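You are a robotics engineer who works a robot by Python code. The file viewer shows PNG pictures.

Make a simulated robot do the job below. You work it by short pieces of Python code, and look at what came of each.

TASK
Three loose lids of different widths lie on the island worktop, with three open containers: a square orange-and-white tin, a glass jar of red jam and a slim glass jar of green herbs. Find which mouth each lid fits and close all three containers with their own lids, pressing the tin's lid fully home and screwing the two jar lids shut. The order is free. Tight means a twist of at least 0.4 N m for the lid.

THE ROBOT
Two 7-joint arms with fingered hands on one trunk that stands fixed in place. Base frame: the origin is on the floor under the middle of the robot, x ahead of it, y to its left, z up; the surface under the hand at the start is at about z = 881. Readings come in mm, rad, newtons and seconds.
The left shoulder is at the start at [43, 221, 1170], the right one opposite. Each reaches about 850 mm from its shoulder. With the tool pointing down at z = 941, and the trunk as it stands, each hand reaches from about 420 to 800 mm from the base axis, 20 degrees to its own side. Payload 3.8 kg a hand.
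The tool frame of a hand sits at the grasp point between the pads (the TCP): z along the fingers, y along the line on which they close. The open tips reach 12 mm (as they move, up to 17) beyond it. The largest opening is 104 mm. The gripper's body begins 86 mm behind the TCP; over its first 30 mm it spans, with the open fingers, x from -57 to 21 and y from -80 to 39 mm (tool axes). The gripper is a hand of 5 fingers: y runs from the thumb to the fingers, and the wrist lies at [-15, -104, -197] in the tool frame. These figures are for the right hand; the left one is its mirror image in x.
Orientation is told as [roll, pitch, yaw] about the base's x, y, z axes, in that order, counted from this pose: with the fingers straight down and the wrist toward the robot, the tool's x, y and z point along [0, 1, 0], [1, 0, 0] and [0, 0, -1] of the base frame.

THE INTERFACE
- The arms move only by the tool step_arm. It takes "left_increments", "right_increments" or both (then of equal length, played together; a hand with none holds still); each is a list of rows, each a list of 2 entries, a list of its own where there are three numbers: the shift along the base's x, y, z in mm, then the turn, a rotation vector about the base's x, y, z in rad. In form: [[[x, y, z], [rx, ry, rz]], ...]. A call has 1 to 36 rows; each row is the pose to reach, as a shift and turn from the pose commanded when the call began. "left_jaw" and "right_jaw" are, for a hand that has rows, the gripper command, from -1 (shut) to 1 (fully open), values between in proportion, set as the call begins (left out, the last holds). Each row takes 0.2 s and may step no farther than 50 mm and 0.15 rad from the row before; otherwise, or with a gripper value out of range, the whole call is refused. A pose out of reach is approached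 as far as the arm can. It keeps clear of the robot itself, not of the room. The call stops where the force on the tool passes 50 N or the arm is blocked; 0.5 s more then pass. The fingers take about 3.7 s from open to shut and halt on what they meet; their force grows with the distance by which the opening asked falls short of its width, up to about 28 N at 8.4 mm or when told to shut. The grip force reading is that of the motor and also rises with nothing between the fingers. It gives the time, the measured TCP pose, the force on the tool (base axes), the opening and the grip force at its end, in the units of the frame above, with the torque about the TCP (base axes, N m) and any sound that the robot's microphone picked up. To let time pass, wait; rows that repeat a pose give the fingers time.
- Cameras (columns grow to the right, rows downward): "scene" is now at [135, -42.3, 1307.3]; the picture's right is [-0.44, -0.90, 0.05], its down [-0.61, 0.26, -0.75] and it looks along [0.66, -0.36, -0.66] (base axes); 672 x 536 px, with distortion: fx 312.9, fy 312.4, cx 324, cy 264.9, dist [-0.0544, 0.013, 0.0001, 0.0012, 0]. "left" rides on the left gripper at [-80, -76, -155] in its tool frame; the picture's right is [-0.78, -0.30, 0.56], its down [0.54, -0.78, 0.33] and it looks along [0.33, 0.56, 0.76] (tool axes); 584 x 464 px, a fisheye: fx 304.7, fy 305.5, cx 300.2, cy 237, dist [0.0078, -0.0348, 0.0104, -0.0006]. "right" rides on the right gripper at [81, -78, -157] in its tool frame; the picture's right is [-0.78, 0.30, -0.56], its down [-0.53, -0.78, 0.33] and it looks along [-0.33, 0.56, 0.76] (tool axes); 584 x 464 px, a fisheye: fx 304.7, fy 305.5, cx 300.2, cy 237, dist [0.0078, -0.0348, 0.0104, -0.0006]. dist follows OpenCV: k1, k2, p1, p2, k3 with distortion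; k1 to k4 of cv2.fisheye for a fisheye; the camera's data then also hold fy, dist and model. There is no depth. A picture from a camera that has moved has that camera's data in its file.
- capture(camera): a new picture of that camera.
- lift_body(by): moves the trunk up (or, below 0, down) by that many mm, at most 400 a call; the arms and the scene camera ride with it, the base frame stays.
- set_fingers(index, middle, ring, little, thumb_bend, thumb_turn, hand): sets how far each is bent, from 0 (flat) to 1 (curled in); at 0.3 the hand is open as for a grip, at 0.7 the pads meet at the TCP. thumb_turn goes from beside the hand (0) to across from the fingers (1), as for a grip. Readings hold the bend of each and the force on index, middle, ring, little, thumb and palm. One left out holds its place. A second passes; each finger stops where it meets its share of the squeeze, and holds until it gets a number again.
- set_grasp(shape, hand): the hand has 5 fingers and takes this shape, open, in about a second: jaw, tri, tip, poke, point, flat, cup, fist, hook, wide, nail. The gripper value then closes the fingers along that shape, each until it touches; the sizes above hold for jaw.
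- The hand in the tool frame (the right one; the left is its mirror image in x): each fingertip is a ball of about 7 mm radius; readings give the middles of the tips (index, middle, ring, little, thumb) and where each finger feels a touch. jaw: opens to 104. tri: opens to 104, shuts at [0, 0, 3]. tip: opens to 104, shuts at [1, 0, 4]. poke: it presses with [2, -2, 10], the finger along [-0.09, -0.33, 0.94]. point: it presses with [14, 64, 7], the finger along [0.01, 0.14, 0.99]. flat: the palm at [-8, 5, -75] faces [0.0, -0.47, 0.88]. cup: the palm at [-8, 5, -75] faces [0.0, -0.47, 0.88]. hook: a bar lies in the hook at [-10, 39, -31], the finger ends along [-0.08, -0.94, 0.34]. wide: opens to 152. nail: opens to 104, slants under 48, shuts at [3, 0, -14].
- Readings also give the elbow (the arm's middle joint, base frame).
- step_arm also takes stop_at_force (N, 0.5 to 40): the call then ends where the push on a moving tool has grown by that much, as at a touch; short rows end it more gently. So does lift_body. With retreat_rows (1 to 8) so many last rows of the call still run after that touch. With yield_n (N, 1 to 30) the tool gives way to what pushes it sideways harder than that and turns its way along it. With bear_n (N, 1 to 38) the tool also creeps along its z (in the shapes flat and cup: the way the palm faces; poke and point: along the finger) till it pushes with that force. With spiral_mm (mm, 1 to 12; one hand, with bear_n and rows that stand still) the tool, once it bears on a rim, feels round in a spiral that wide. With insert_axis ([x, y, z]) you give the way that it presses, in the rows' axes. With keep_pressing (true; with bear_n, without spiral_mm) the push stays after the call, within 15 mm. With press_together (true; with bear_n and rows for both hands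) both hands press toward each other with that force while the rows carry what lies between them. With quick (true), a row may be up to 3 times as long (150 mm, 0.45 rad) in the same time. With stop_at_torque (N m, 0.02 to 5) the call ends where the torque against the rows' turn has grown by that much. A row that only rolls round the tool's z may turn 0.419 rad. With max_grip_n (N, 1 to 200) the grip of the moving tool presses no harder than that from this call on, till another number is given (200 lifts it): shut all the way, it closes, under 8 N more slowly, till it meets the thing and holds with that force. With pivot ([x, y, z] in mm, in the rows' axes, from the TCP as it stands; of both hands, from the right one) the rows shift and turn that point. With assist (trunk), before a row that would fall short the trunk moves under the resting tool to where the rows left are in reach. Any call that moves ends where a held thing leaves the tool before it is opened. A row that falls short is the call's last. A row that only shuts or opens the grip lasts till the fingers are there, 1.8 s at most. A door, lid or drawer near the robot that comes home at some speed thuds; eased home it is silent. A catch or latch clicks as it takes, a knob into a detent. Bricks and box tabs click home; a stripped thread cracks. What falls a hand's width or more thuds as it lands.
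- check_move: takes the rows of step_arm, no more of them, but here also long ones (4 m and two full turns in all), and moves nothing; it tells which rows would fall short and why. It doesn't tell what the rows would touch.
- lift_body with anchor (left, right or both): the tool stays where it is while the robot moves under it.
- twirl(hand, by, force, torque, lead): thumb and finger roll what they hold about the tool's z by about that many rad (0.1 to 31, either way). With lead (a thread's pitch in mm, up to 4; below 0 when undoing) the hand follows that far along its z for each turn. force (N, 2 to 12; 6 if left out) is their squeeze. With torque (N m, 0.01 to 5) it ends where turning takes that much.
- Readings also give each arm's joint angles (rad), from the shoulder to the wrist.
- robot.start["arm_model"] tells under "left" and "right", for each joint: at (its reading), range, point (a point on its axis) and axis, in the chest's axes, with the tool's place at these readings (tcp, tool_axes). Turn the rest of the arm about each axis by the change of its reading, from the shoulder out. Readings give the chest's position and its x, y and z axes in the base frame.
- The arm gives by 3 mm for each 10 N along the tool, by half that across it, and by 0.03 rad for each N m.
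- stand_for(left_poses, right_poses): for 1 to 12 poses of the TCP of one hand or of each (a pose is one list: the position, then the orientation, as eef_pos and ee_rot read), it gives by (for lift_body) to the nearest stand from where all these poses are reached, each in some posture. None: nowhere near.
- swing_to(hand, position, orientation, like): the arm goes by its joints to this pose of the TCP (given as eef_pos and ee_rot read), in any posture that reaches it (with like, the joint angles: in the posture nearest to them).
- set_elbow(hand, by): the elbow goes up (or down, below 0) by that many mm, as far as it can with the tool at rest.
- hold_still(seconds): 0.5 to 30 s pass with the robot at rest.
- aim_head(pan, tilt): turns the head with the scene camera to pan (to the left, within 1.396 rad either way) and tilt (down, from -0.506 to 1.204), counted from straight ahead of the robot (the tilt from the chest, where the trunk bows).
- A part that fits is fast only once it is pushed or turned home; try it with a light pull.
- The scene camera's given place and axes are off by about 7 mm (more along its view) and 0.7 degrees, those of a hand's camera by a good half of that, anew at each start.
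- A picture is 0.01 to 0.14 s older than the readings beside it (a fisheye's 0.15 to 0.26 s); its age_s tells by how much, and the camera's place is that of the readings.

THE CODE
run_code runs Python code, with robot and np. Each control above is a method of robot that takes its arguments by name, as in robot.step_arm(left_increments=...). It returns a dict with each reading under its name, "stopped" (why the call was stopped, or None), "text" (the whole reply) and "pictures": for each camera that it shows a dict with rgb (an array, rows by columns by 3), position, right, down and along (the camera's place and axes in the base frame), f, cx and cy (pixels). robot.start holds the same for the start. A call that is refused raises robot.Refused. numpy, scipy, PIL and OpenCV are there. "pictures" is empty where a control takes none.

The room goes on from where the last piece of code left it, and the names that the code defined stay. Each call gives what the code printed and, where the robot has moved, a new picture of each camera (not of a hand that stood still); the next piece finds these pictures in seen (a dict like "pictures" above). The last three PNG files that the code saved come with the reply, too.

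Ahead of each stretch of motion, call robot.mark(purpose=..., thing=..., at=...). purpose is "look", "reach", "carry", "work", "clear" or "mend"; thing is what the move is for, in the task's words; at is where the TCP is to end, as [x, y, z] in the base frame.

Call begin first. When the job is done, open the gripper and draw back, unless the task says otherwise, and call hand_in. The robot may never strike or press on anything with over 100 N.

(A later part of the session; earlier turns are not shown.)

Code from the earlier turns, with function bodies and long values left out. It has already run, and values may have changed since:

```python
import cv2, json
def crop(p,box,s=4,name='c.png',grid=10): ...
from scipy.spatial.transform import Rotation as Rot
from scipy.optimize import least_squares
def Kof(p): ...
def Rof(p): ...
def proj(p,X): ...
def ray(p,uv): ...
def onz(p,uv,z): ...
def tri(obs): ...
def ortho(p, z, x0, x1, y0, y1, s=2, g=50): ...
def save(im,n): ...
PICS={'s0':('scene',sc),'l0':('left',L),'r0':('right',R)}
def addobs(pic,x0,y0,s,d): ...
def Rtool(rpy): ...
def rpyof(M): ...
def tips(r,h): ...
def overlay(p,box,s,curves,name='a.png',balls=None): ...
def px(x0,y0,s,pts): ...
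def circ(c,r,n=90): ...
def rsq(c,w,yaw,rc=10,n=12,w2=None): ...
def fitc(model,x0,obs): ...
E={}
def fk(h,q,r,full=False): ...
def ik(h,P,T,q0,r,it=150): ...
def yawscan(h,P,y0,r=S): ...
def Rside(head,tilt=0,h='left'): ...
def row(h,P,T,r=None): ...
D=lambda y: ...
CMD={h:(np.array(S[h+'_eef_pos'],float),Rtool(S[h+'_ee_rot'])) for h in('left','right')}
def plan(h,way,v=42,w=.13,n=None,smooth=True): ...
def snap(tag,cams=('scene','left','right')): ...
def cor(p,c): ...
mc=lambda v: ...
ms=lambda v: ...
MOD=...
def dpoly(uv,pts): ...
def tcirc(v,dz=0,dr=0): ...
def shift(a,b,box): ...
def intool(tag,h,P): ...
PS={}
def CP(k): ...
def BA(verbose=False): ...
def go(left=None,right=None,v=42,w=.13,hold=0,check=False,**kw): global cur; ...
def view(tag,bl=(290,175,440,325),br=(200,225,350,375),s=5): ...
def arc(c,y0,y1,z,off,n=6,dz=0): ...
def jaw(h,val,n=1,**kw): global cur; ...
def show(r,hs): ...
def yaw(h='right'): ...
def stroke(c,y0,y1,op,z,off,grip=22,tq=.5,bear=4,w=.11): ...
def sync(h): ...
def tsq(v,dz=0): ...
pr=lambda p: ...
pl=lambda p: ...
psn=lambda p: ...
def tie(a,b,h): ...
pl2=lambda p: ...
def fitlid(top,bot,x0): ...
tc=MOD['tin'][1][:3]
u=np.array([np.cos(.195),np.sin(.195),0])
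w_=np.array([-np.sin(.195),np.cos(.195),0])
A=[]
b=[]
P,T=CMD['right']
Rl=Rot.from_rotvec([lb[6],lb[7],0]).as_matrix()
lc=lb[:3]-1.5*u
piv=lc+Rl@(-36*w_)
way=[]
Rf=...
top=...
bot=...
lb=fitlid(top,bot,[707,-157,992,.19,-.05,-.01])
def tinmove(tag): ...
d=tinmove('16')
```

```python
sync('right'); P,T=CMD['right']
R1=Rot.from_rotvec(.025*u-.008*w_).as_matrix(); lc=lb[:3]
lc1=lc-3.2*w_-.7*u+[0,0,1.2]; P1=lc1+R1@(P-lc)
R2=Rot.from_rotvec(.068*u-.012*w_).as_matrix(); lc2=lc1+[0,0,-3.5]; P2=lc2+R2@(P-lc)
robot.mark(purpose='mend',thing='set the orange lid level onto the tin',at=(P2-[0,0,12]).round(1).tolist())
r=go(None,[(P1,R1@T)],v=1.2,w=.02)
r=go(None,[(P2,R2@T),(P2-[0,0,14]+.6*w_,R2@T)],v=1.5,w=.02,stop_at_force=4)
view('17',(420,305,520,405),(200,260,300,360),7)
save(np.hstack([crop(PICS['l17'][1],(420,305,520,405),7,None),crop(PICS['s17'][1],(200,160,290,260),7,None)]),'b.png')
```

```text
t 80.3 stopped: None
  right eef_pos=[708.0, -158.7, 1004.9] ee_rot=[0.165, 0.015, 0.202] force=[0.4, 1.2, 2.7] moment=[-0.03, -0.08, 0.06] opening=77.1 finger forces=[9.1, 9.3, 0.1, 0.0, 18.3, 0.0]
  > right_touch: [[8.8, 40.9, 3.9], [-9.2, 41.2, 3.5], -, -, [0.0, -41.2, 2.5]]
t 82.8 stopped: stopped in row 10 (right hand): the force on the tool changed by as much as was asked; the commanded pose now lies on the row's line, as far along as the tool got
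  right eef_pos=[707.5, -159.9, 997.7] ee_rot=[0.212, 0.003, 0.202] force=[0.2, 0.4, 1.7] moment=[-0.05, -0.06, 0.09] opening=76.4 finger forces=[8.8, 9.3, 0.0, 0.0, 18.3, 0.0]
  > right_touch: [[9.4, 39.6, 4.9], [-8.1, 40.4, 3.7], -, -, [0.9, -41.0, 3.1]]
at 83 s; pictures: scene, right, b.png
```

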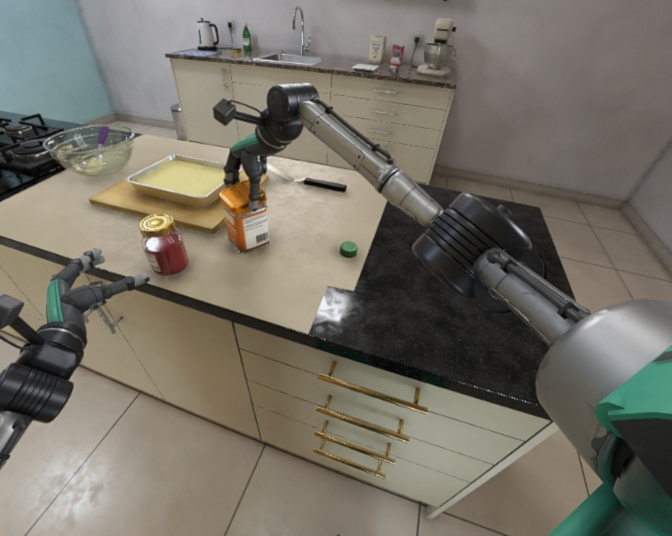

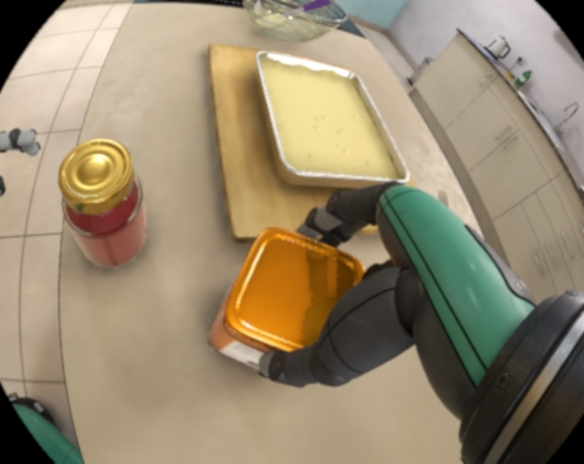

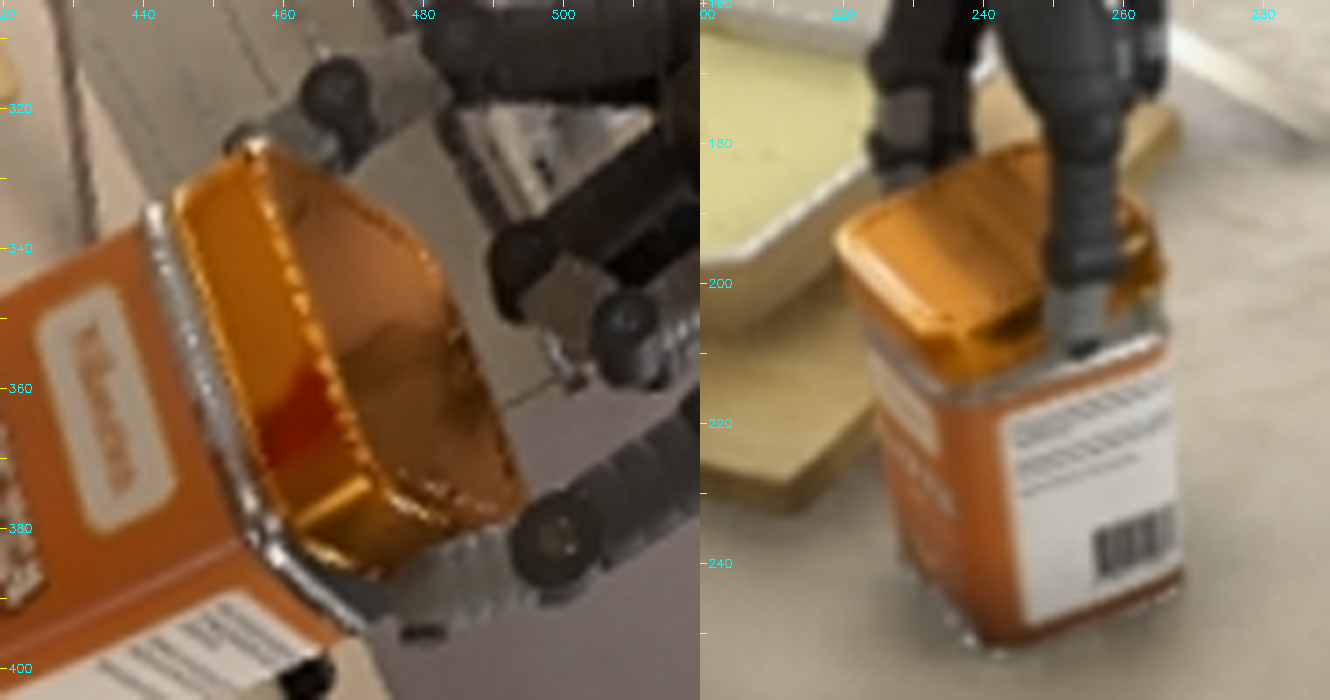

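```python
for c in 'ls': PS[c+'17']=PS[c+'13']
m2=lambda v:rsq(v[:3],v[3],v[4],v[5],6,v[6])
for k in('tin','olid'):
    print(k,fitc(m2,np.r_[MOD[k][1],MOD[k][1][3]],E[k]))
print(tinmove('17'))
crop(PICS['r17'][1],(180,205,400,400),5.5,'a.png');crop(PICS['l17'][1],(420,305,520,405),10,'b.png');crop(PICS['s17'][1],(200,160,290,260),10,'c.png');
for box in((405,345,438,400),(372,360,410,425)): print(shift(PICS['l15'][1]['rgb'],PICS['l17'][1]['rgb'],box))
```

```text
tin (array([ 707.595, -158.146,  995.88 ,   70.535,    0.176,    9.569,   70.062]), np.float64(0.4970799782801905))
olid (array([614.147, -92.32 , 899.17 ,  74.353,   0.801,  11.172,  76.174]), np.float64(0.7761062867751176))
[ 1.668 -1.398  0.   ]
(array([ 1.224, -1.814], dtype=float32), 0.957)
(array([ 1.058, -1.494], dtype=float32), 0.93)
at 83 s; pictures: a.png, b.png, c.png
```

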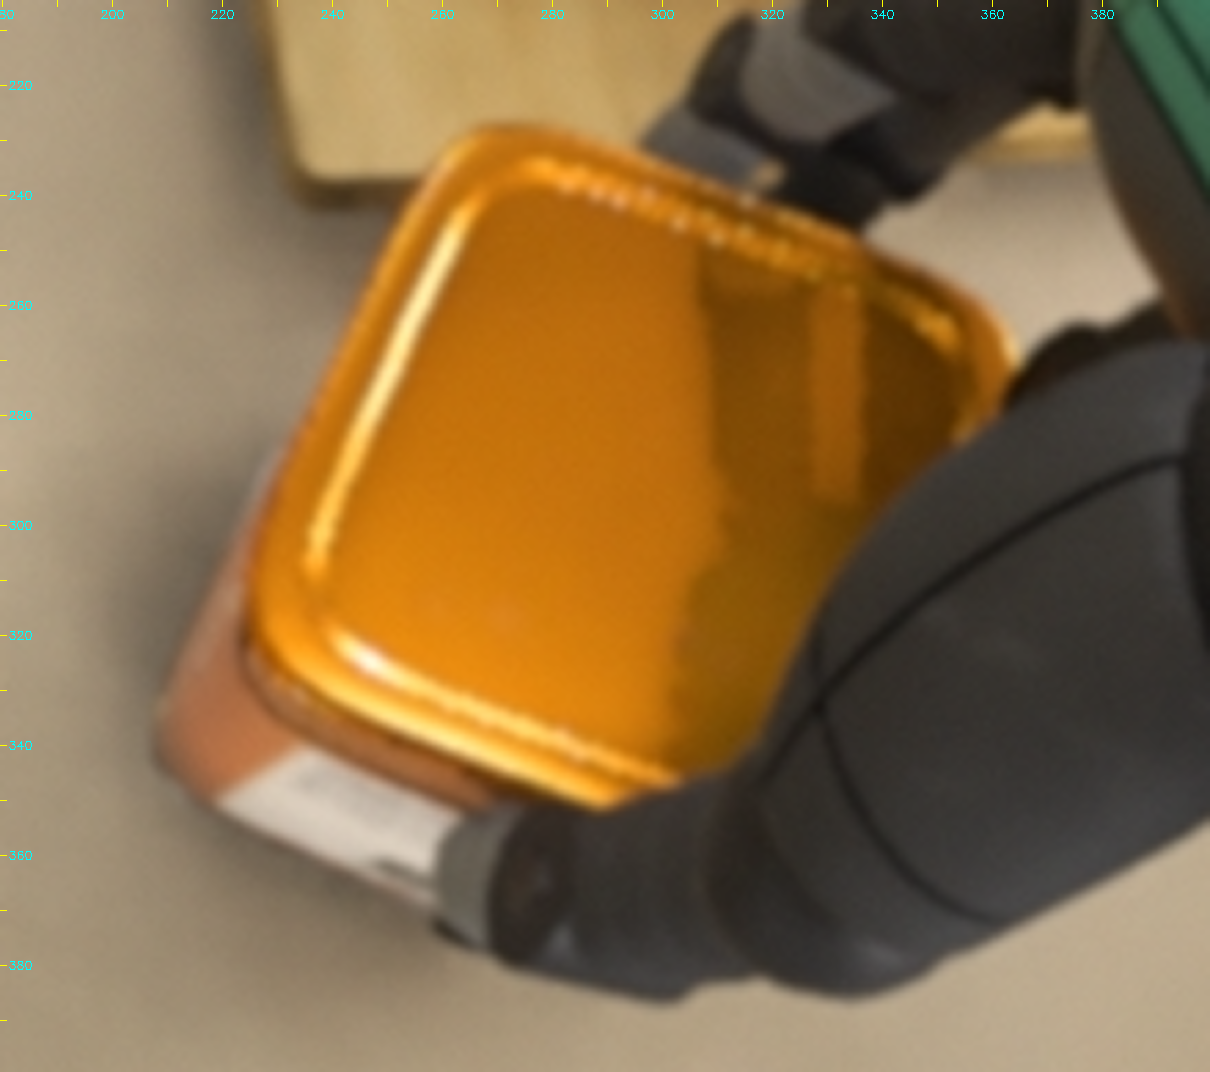

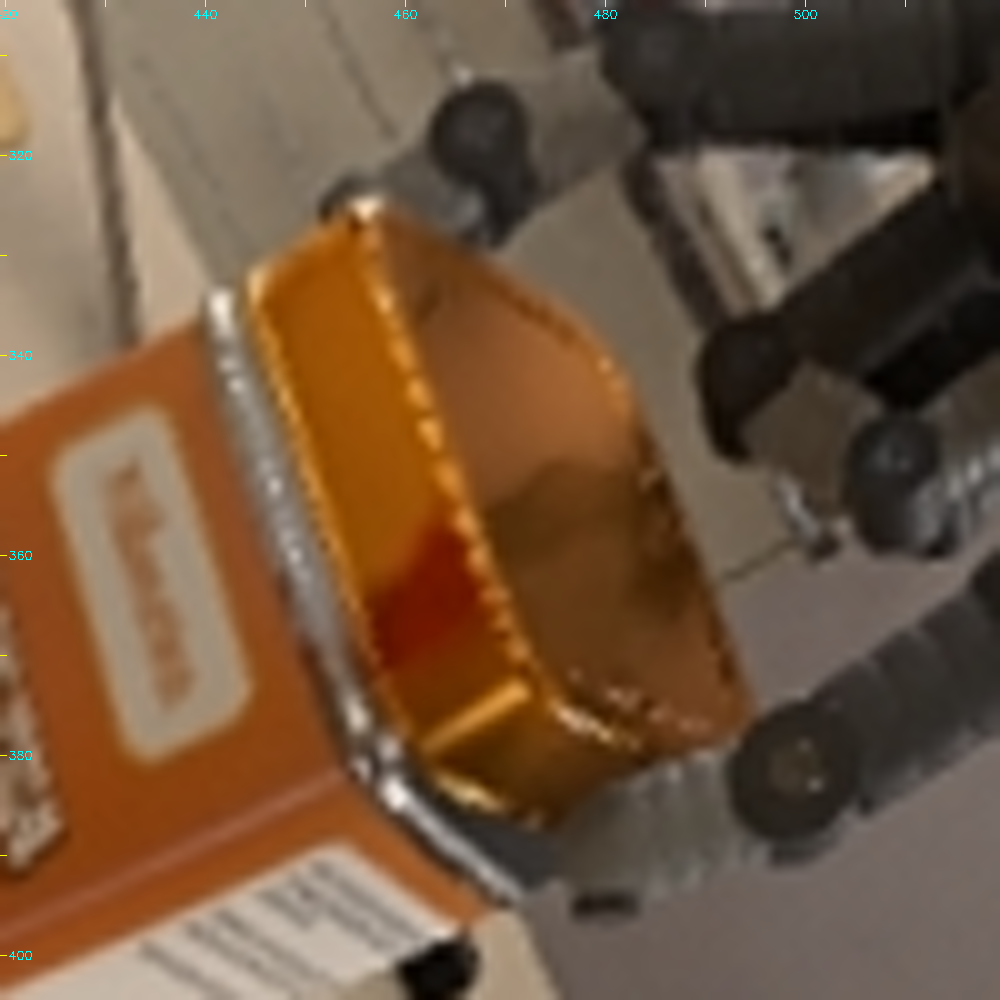

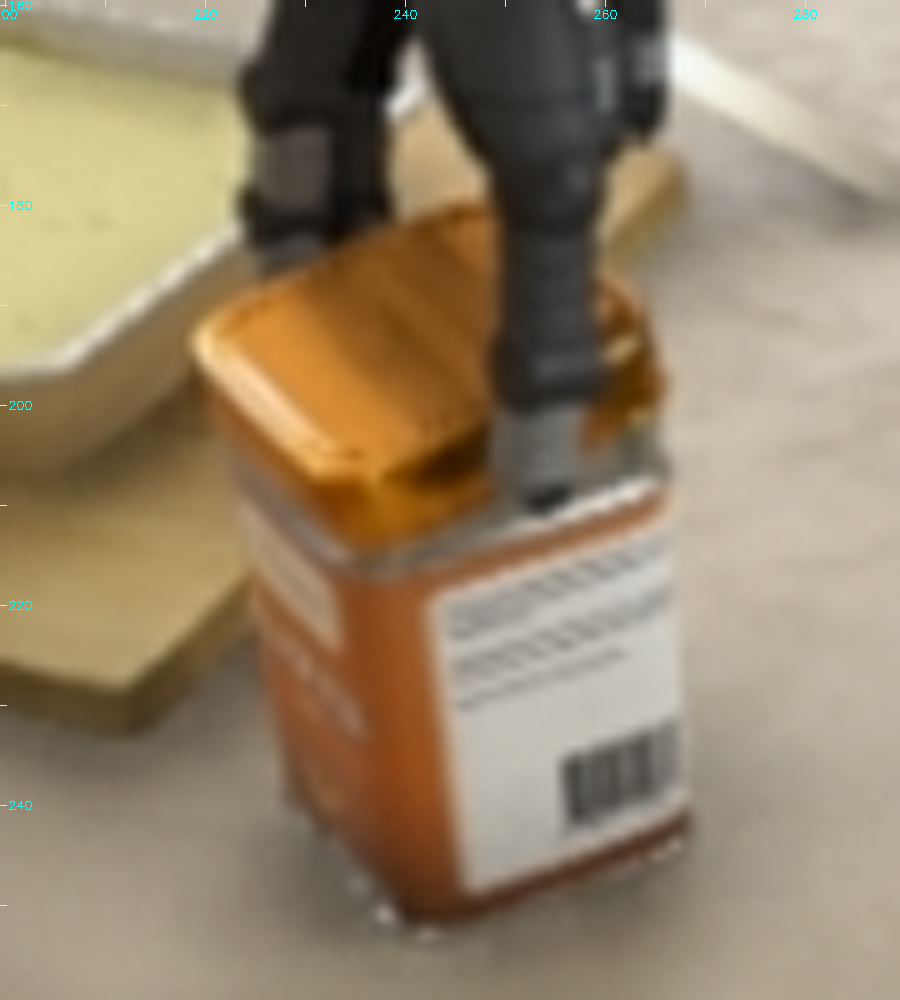

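```python
top=[('r17',pr([(510,121),(635,148),(750,193),(865,236),(960,282),(1020,360)])),('l17',pl2([(368,198),(500,258),(585,325),(635,400),(700,555),(752,710),(405,350),(475,550),(545,700),(630,748)])),('s17',psn([(190,338),(250,286),(400,222),(610,268),(645,315),(400,465),(325,480),(245,412)]))]
bot=[('r17',pr([(245,650),(275,705),(360,755),(470,805)])),('l17',pl2([(245,280),(275,410),(325,575),(372,700),(420,770),(510,815)])),('s17',psn([(360,555),(440,530),(600,448),(660,400)]))]
lb=fitlid(top,bot,[707,-157,988,.19,-.2,-.01]); print(lb)
print('intool',intool('17','right',lb[:3])); d=tinmove('17')
print('rel',(lb[:3]-tc-d)@u,(lb[:3]-tc-d)@w_,'tilt',np.r_[lb[6:],0]@u,np.r_[lb[6:],0]@w_)
# photometric tracking of the tin's printed faces (6 dof) against pictures 13
from scipy.ndimage import map_coordinates, gaussian_filter
def gray(k): return gaussian_filter(PICS[k][1]['rgb'].astype(float)[...,1],.7)
def samp(g,uv): return map_coordinates(g,[uv[:,1],uv[:,0]],order=3)
aa,zz=[x.ravel() for x in np.meshgrid(np.arange(-27,27.1,1.5),np.arange(884,972,1.5))]
base=np.r_[tc[:2],881.5]
FN=np.c_[tc[:2]+(36.3*w_+aa[:,None]*u)[:,:2],zz]; FF=np.c_[tc[:2]+(-36.3*u+aa[:,None]*w_)[:,:2],zz]
def tintrack(tag,free=True):
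    J=[]
    for c,F,bgb in(('l',FN,(270,120,400,250)),('l',FF,(270,120,400,250)),('s',FF,(100,210,205,300)),('s',FN,(100,210,205,300))):
        bg=shift(PICS[c+'13'][1]['rgb'],PICS[c+tag][1]['rgb'],bgb)[0]; q=CP(c+'13'); ref=samp(gray(c+'13'),proj(q,F))
        J.append((q,F,bg,(ref-ref.mean())/ref.std(),gray(c+tag)))
    def f(v):
        out=[]
        for q,F,bg,ref,g in J:
            a=samp(g,proj(q,(F-base)@Rot.from_rotvec(v[3:]/100).as_matrix().T+base+v[:3])+bg); out.append((a-a.mean())/a.std()-ref)
        return np.r_[np.concatenate(out),v[2:5]*(0.1 if free else 100)]
    s=least_squares(f,np.full(6,.01),loss='soft_l1',f_scale=.2); return s.x[:3],s.x[3:]/100
for t_ in('14','15','16','17'): print(t_,tintrack(t_))
```

```text
rms 0.5357119167289842
[ 710.222 -161.698  988.751   75.9      0.185   15.      -0.201   -0.066]
intool [-4.138  2.332  8.256]
rel 0.8519068417060336 -2.1070009833863503 tilt -0.20956606431731098 -0.026141136146204162
14 (array([0.196, 0.229, 0.065]), array([ 0.   , -0.001,  0.   ]))
15 (array([-0.736,  0.295, -0.066]), array([-0.002, -0.003,  0.014]))
16 (array([-0.887,  0.293,  0.155]), array([ 0.002, -0.   ,  0.018]))
17 (array([ 0.584, -0.55 ,  0.636]), array([ 0.01 ,  0.   , -0.031]))
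at 83 s; pictures: none, as the robot has not moved
```

```python
def face(side,yw,dist,al=np.arange(-26,26.1,1.),zs=np.arange(886,972,1.)):
    u_=np.array([np.cos(yw),np.sin(yw),0]); v_=np.array([-np.sin(yw),np.cos(yw),0])
    a,z=np.meshgrid(al,zs[::-1]); n,t=(v_,-u_) if side=='N' else (-u_,-v_)
    return np.r_[tc[:2],0]+dist*n+a.reshape(-1,1)*t+z.reshape(-1,1)*[0,0,1.],a.shape
def tex(k,side,yw,dist,**kw):
    F,sh=face(side,yw,dist,**kw); uv=proj(CP(k),F).astype(np.float32)
    return cv2.remap(np.ascontiguousarray(PICS[k][1]['rgb']),uv[:,0].reshape(sh),uv[:,1].reshape(sh),cv2.INTER_CUBIC)
kw=dict(al=np.arange(-42,42,.5),zs=np.arange(876,1002,.5))
rowsN=[tex(k,'N',.185,36.3,**kw) for k in('l1','l4','r4','r6','r9','r10','r13','l0','s0')]
rowsF=[tex(k,'F',.185,36.3,**kw) for k in('s0','l0','r0','r1','r11','r12','r13','l1','l4')]
im=np.vstack([np.hstack(rowsN),np.hstack(rowsF)])
for y in(62,252+66,228,252+228): im[y,::3]=(0,255,255)
save(im,'a.png')
ims=[ortho(CP(k),971,655,760,-210,-105,4,0) for k in('r4','r9','r13','r14','l0','r0')]
M=cv2.getRotationMatrix2D(((-105-tc[1])*4,(760-tc[0])*4),-np.degrees(.185),1); out=[]
for im in ims:
    im=cv2.warpAffine(im,M,im.shape[1::-1]); im[::3,int((-105-tc[1]-36.3)*4)]=(0,255,255); im[int((760-tc[0]+36.3)*4),::3]=(0,255,255); out.append(im)
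save(np.vstack([np.hstack(out[:3]),np.hstack(out[3:])]),'b.png')
```

```text
at 83 s; pictures: a.png, b.png
```

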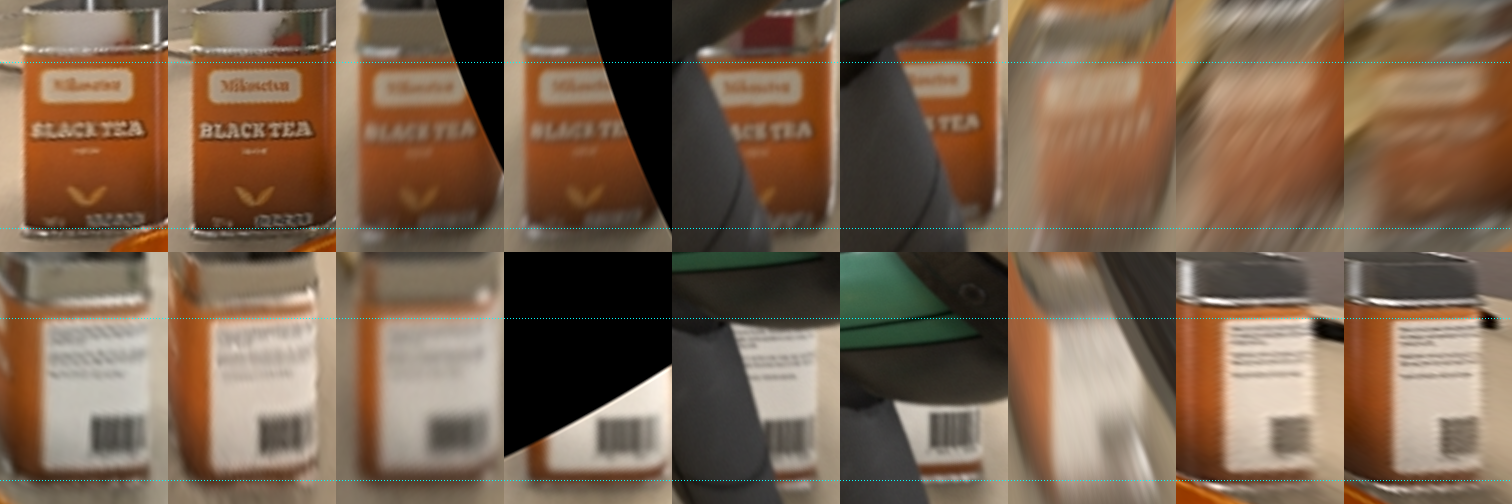

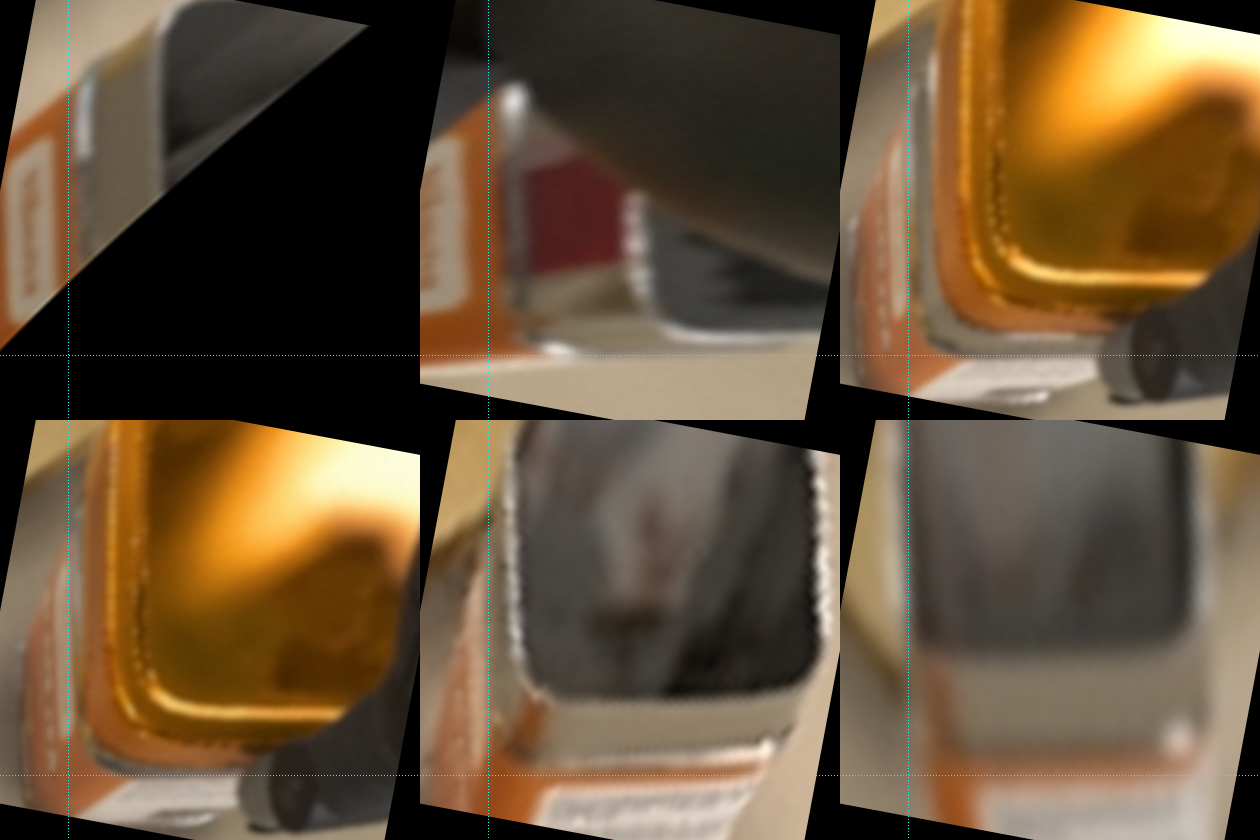

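```python
sync('right'); P,T=CMD['right']
lc=np.array([708.3,-161.7,988.7]); Rl=Rot.from_rotvec(-.21*u).as_matrix(); piv=lc+Rl@(-36*w_)
way=[]
for f,g in((.15,.8),(.5,1),(1,1)):
    Rf=Rot.from_rotvec(f*.125*u).as_matrix(); c=piv+Rf@(lc-piv)+[0,0,5.2*g]+f*(-.2*w_)
    Rf=Rot.from_rotvec([0,0,-.022*f]).as_matrix()@Rf
    way.append((c+Rf@(P-lc),Rf@T))
print(way[-1][0],rpyof(way[-1][1]),'lid centre',c)
robot.mark(purpose='mend',thing='level the orange lid over the tin',at=way[-1][0].round(1).tolist())
r=go(None,way,v=3,w=.03)
def look3(tag):
    snap(tag)
    for c in 'ls': PS[c+tag]=PS[c+'13']
    crop(PICS['r'+tag][1],(180,205,400,400),5.5,'a.png');crop(PICS['l'+tag][1],(420,305,520,405),10,'b.png');crop(PICS['s'+tag][1],(200,160,290,260),10,'c.png')
    print('tin',tintrack(tag))
look3('18')
```

```text
[ 707.646 -160.551 1007.518] [0.337 0.002 0.18 ] lid centre [ 708.211 -161.248  998.348]
t 84.5 stopped: None
  right eef_pos=[708.9, -159.1, 1006.3] ee_rot=[0.343, 0.004, 0.181] force=[-0.9, -0.7, -0.2] moment=[0.01, -0.02, 0.0] opening=77.8 finger forces=[8.5, 9.0, 0.0, 0.0, 17.5, 0.0]
  > right_touch: [[8.0, 40.7, 3.9], [-9.0, 41.0, 4.0], -, -, [-0.1, -41.1, 2.3]]
tin (array([ 0.551, -0.629,  0.23 ]), array([-0.   , -0.003, -0.032]))
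at 85 s; pictures: scene, right, a.png, b.png, c.png
```

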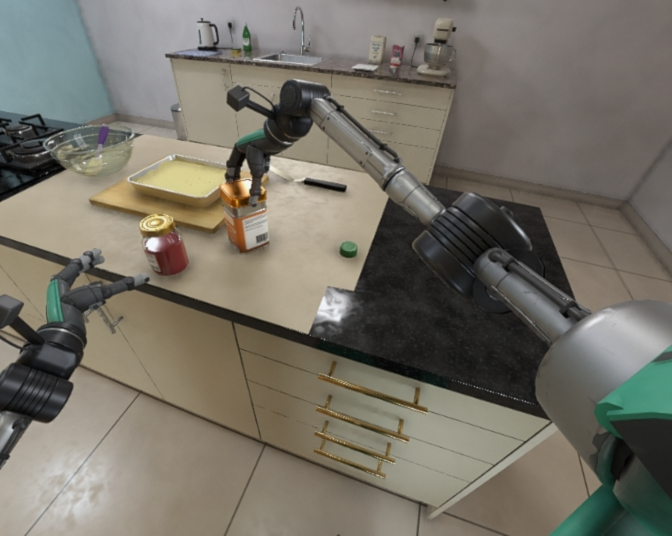

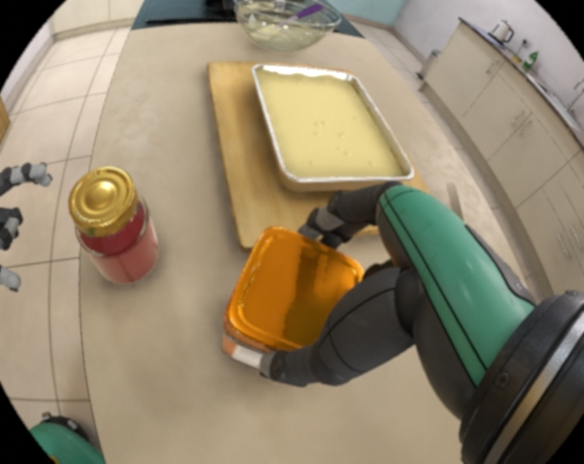

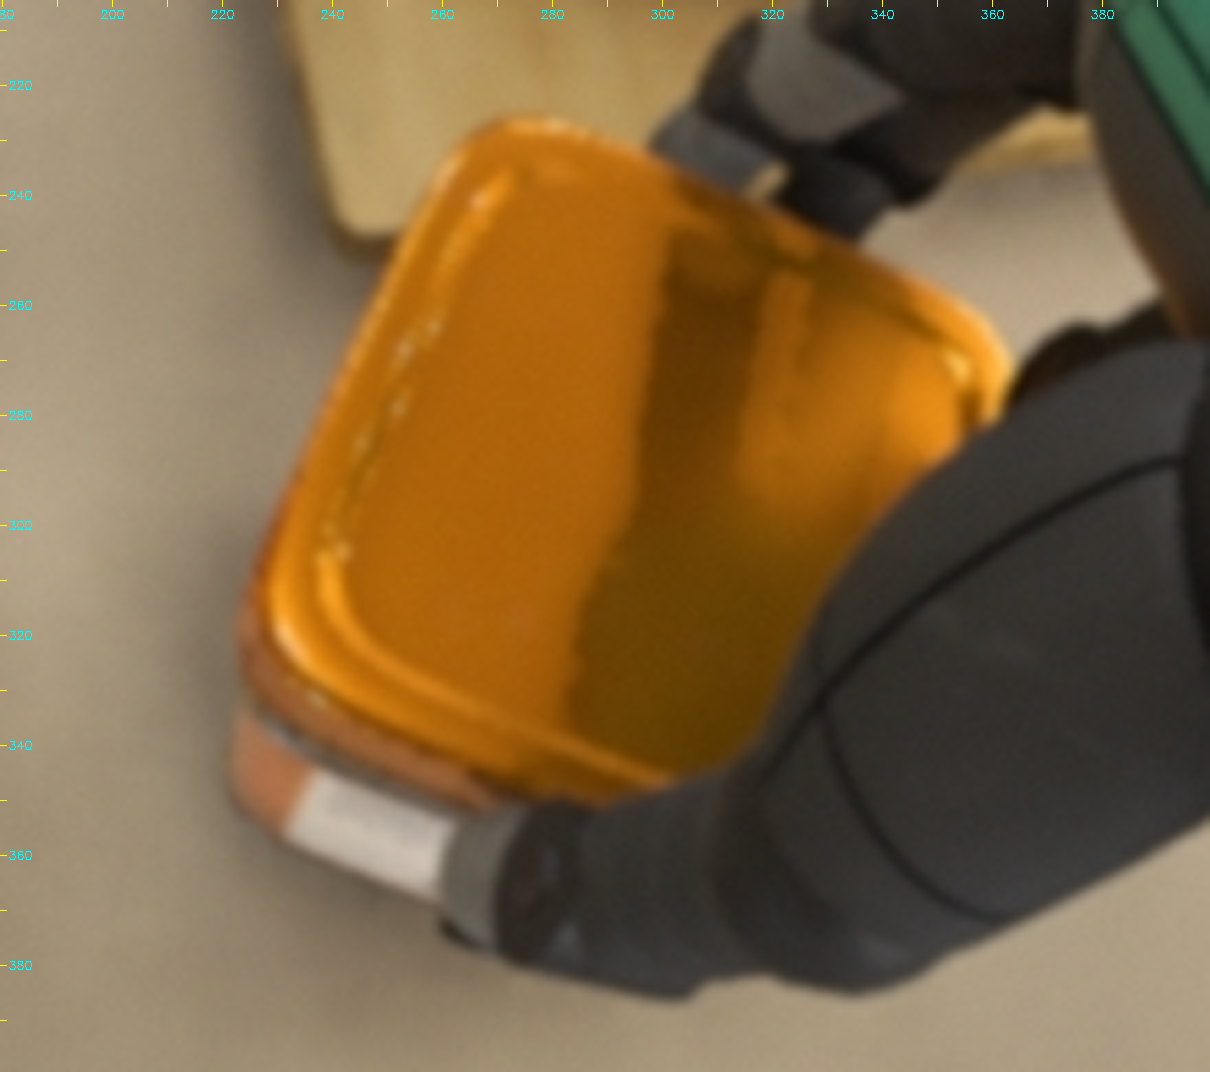

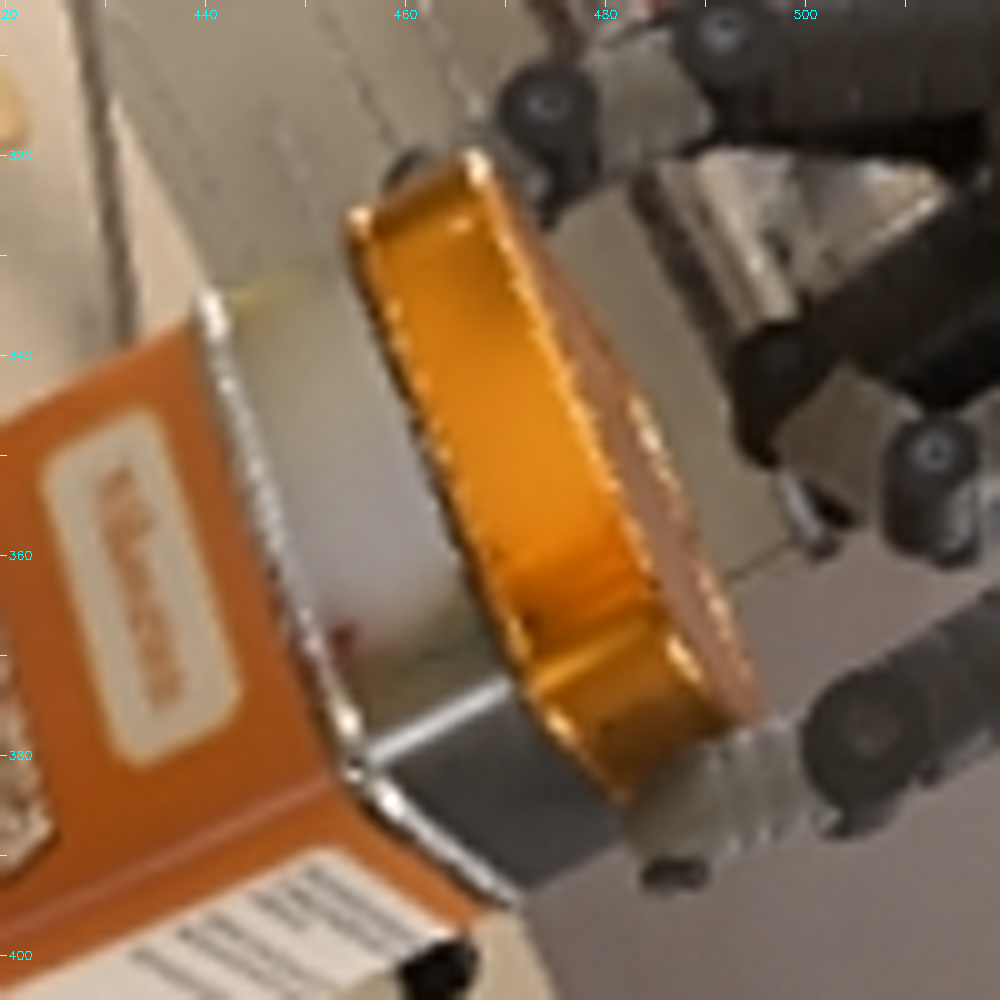

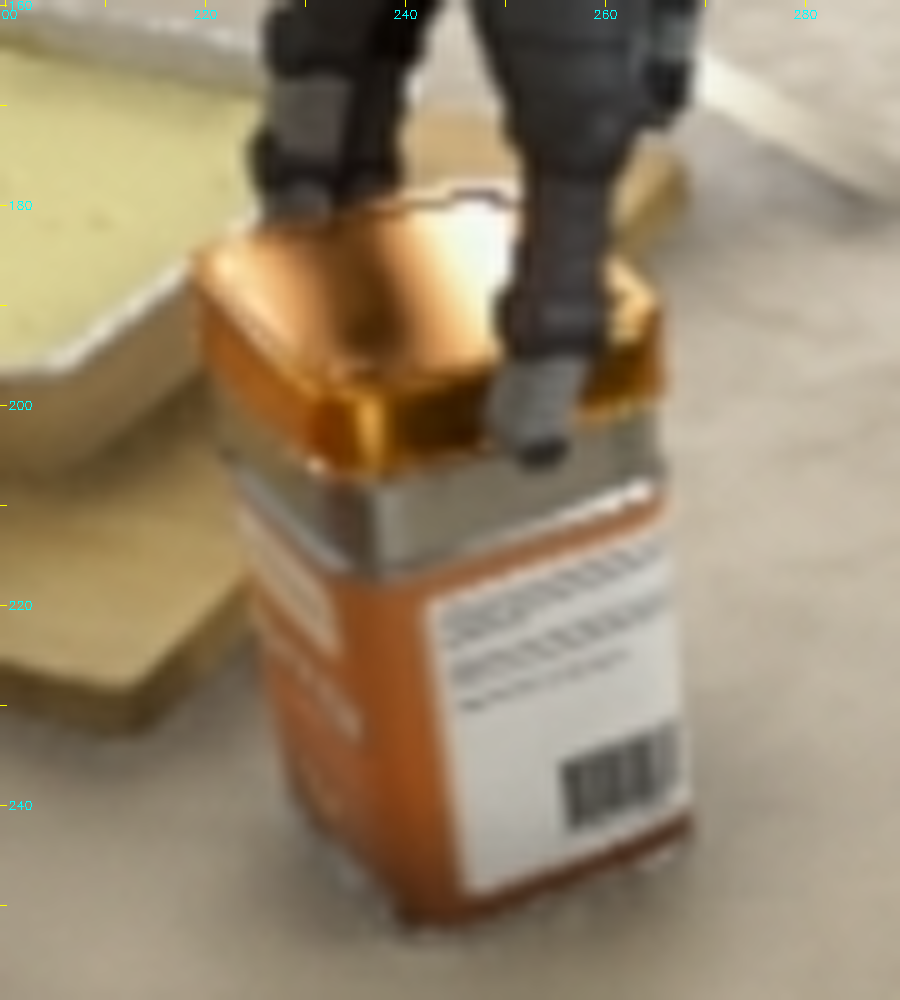

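```python
top=[('r18',pr([(535,116),(640,145),(750,195),(860,244),(960,293),(1013,365)])),('l18',pl2([(474,148),(540,225),(600,322),(645,405),(712,560),(765,700),(510,265),(580,425),(645,590),(700,690)])),('s18',psn([(192,265),(250,228),(420,190),(625,262),(660,305),(625,345),(420,385),(330,392),(260,340)]))]
bot=[('r18',pr([(237,630),(258,695),(360,755),(470,805),(280,495)])),('l18',pl2([(345,212),(385,335),(455,510),(510,645),(555,725),(620,800)])),('s18',psn([(215,390),(280,440),(360,480),(440,468),(600,425),(665,392)]))]
lb=fitlid(top,bot,[708,-159,998,.17,0,0]); print(lb)
print('intool',intool('18','right',lb[:3])); d=np.array([.4,-.7,0])
print('rel',(lb[:3]-tc-d)@u,(lb[:3]-tc-d)@w_,'tilt',np.r_[lb[6:],0]@u,np.r_[lb[6:],0]@w_)
t2=MOD['tin'][1]+[.4,-.7,0,0,-.032,0]
cs=[tsq(lb),tsq(lb,17),ms(t2)]
save(np.hstack([overlay(CP('l18'),(420,305,520,405),7,cs,None),overlay(CP('s18'),(200,160,290,260),7,cs,None)]),'a.png')
```

```text
rms 0.538217960974744
[ 709.89  -159.983  996.994   75.9      0.167   15.       0.006   -0.008]
intool [-4.115  0.852  8.408]
rel 1.9683109728319814 -1.2907836334648168 tilt 0.004236858891932519 -0.009055714197656241
at 85 s; pictures: a.png
```

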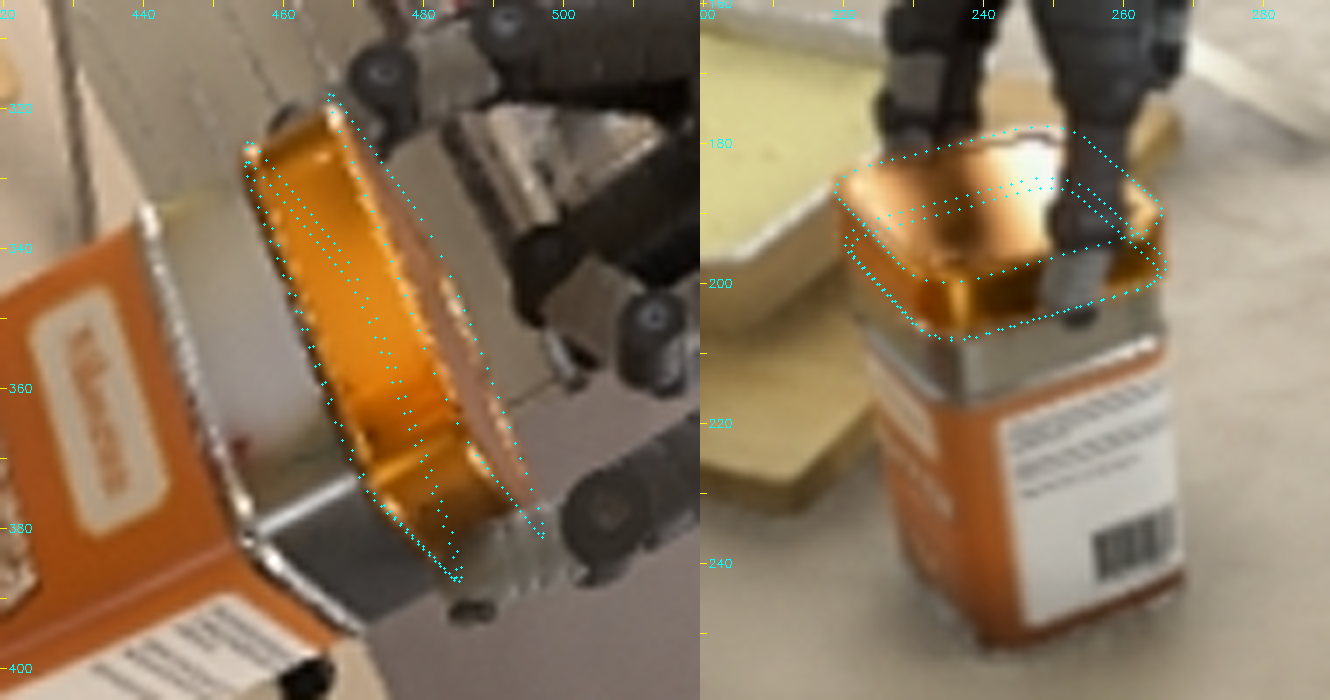

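```python
sync('right'); P,T=CMD['right']
robot.mark(purpose='mend',thing='set the orange lid level onto the tin',at=(P+[-.6,0,-5]).round(1).tolist())
r=go(None,[(P-.6*u-[0,0,.5],T),(P-.6*u-[0,0,5],T)],v=.8,stop_at_force=2)
look3('19')
```

```text
t 86.3 stopped: None
  right eef_pos=[708.3, -160.9, 1001.7] ee_rot=[0.342, 0.004, 0.181] force=[1.6, 0.1, 0.3] moment=[-0.03, -0.02, 0.02] opening=78.2 finger forces=[8.5, 9.7, 0.0, 0.1, 17.3, 0.0]
  > right_touch: [[8.0, 40.3, 4.1], [-9.4, 41.0, 5.6], -, -, [0.4, -41.3, 1.9]]
tin (array([ 0.041, -0.892,  0.304]), array([-0.   , -0.003, -0.039]))
at 86 s; pictures: scene, right, a.png, b.png, c.png
```

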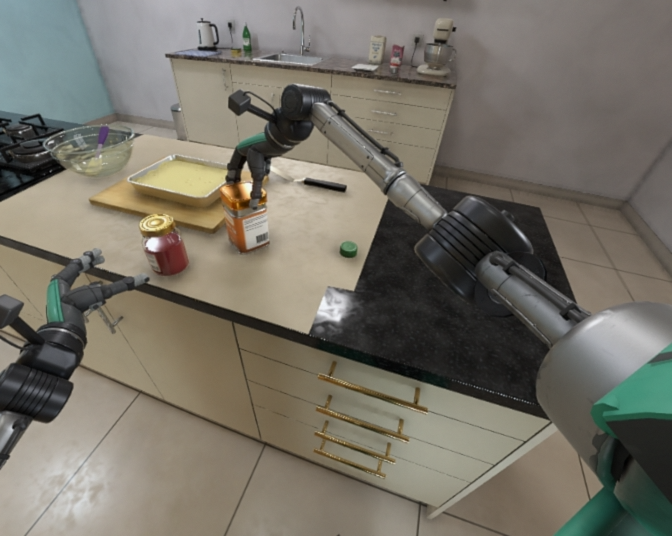

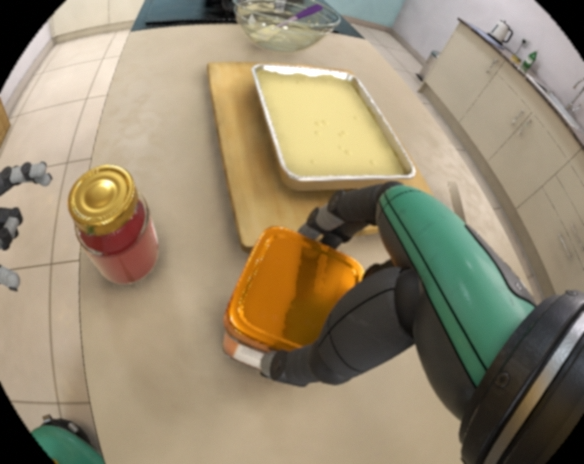

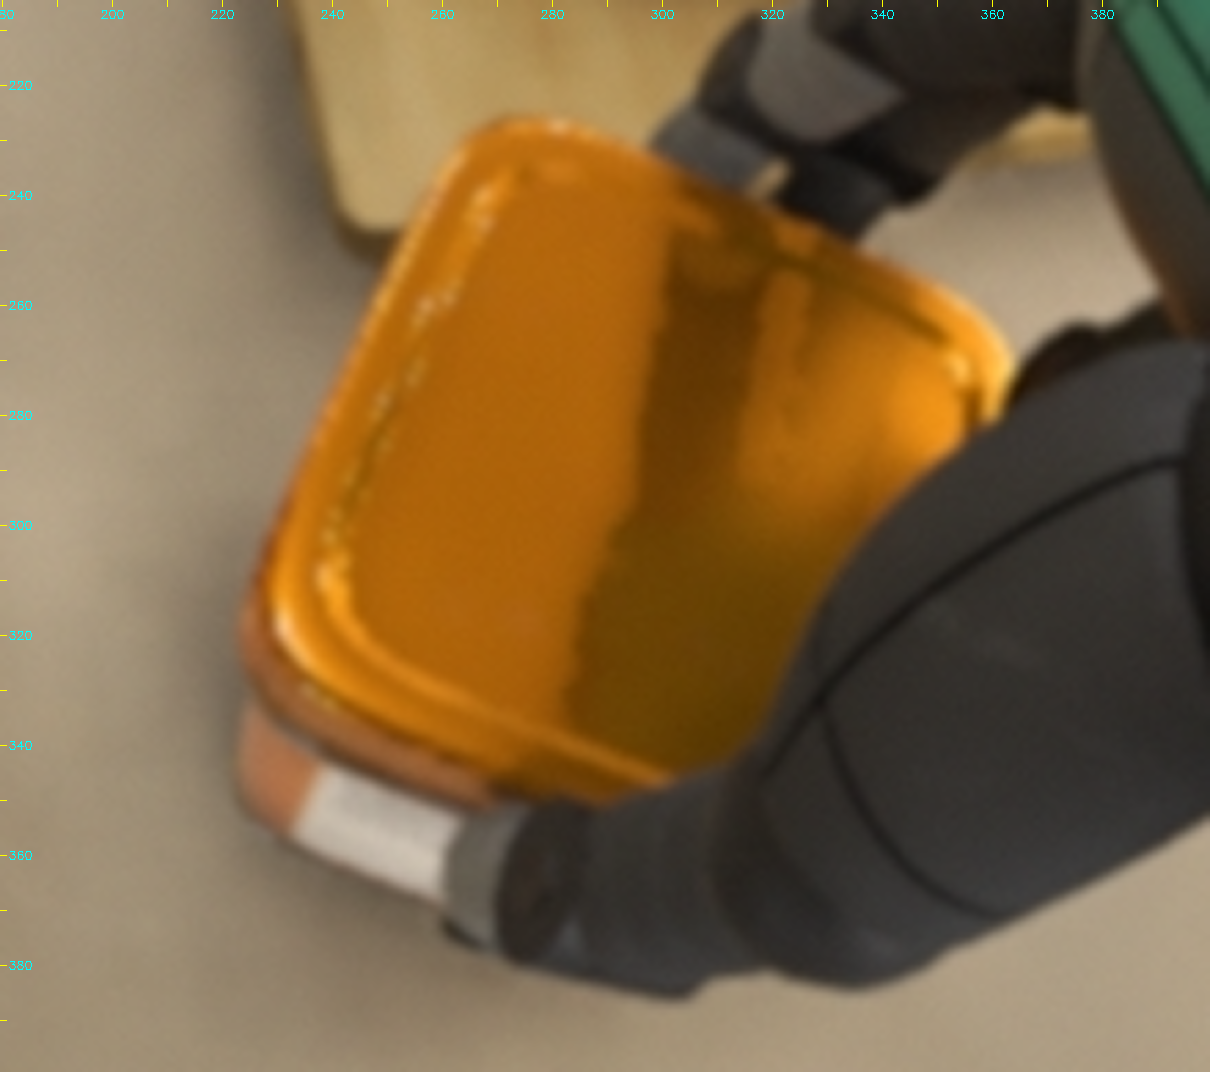

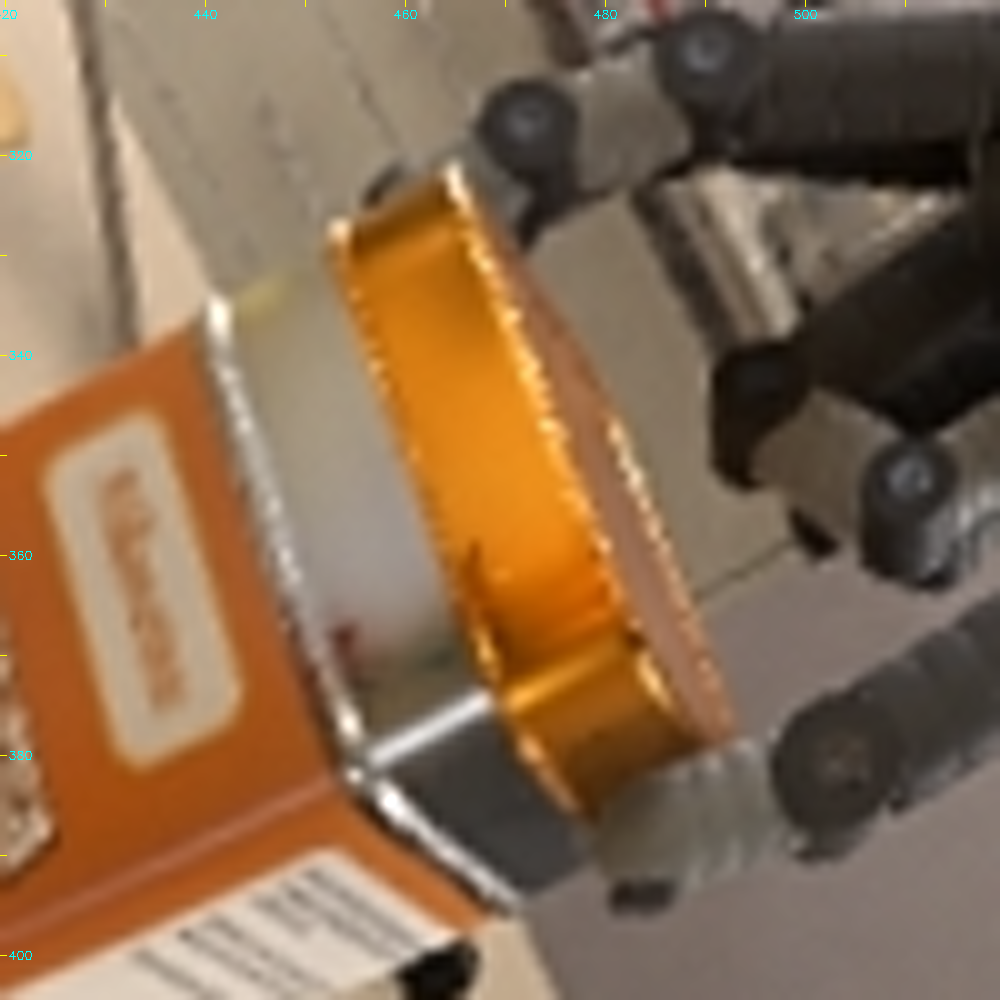

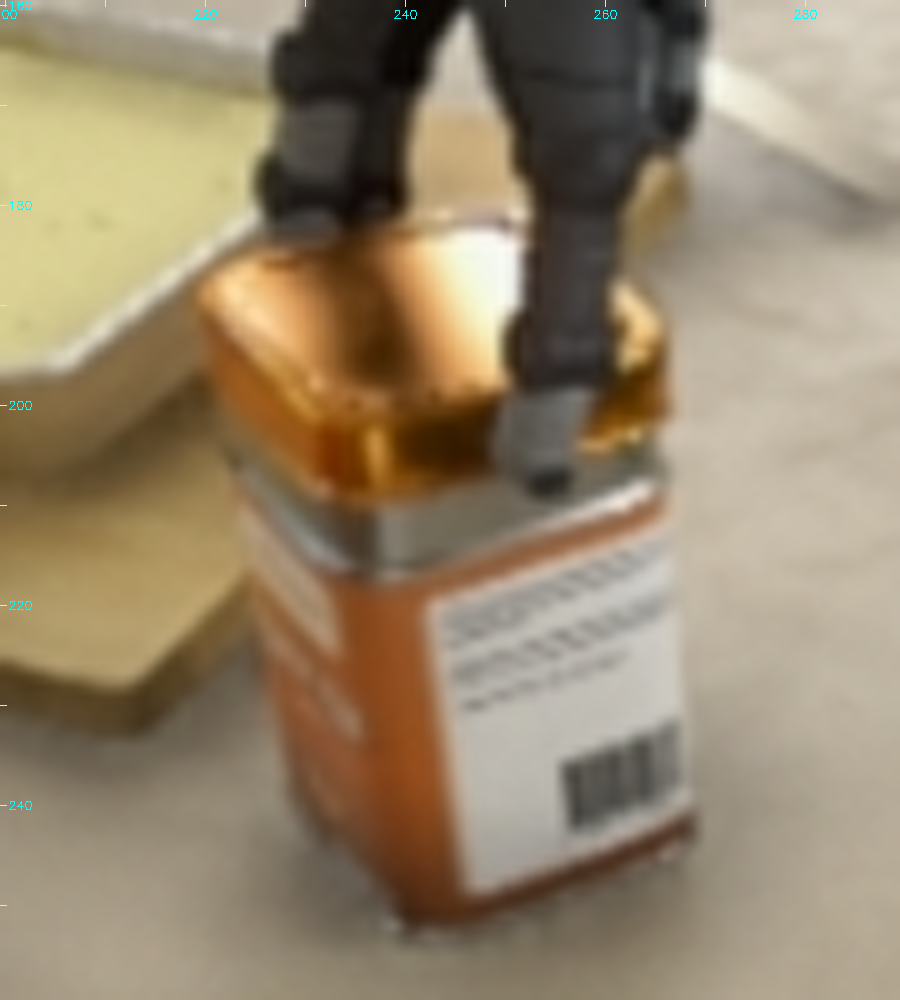

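```python
sync('right'); P,T=CMD['right']
robot.mark(purpose='work',thing='press the orange lid onto the tin',at=(P+[0,0,-15]).round(1).tolist())
r=go(None,[(P+[.2,.5,-22],T)],v=1.5,stop_at_force=15)
look3('20')
```

```text
t 89.9 stopped: None
  right eef_pos=[708.5, -159.7, 988.5] ee_rot=[0.345, -0.001, 0.181] force=[0.1, -1.0, 12.7] moment=[-0.06, 0.05, 0.06] opening=76.7 finger forces=[8.9, 9.2, 0.1, 0.1, 17.3, 0.0]
  > right_touch: [[8.6, 40.4, 3.5], [-9.6, 40.6, 4.5], -, -, [0.7, -41.0, 2.9]]
  > heard: snap
tin (array([ 0.891, -0.066,  0.034]), array([-0.002, -0.008, -0.032]))
at 90 s; pictures: scene, right, a.png, b.png, c.png
```

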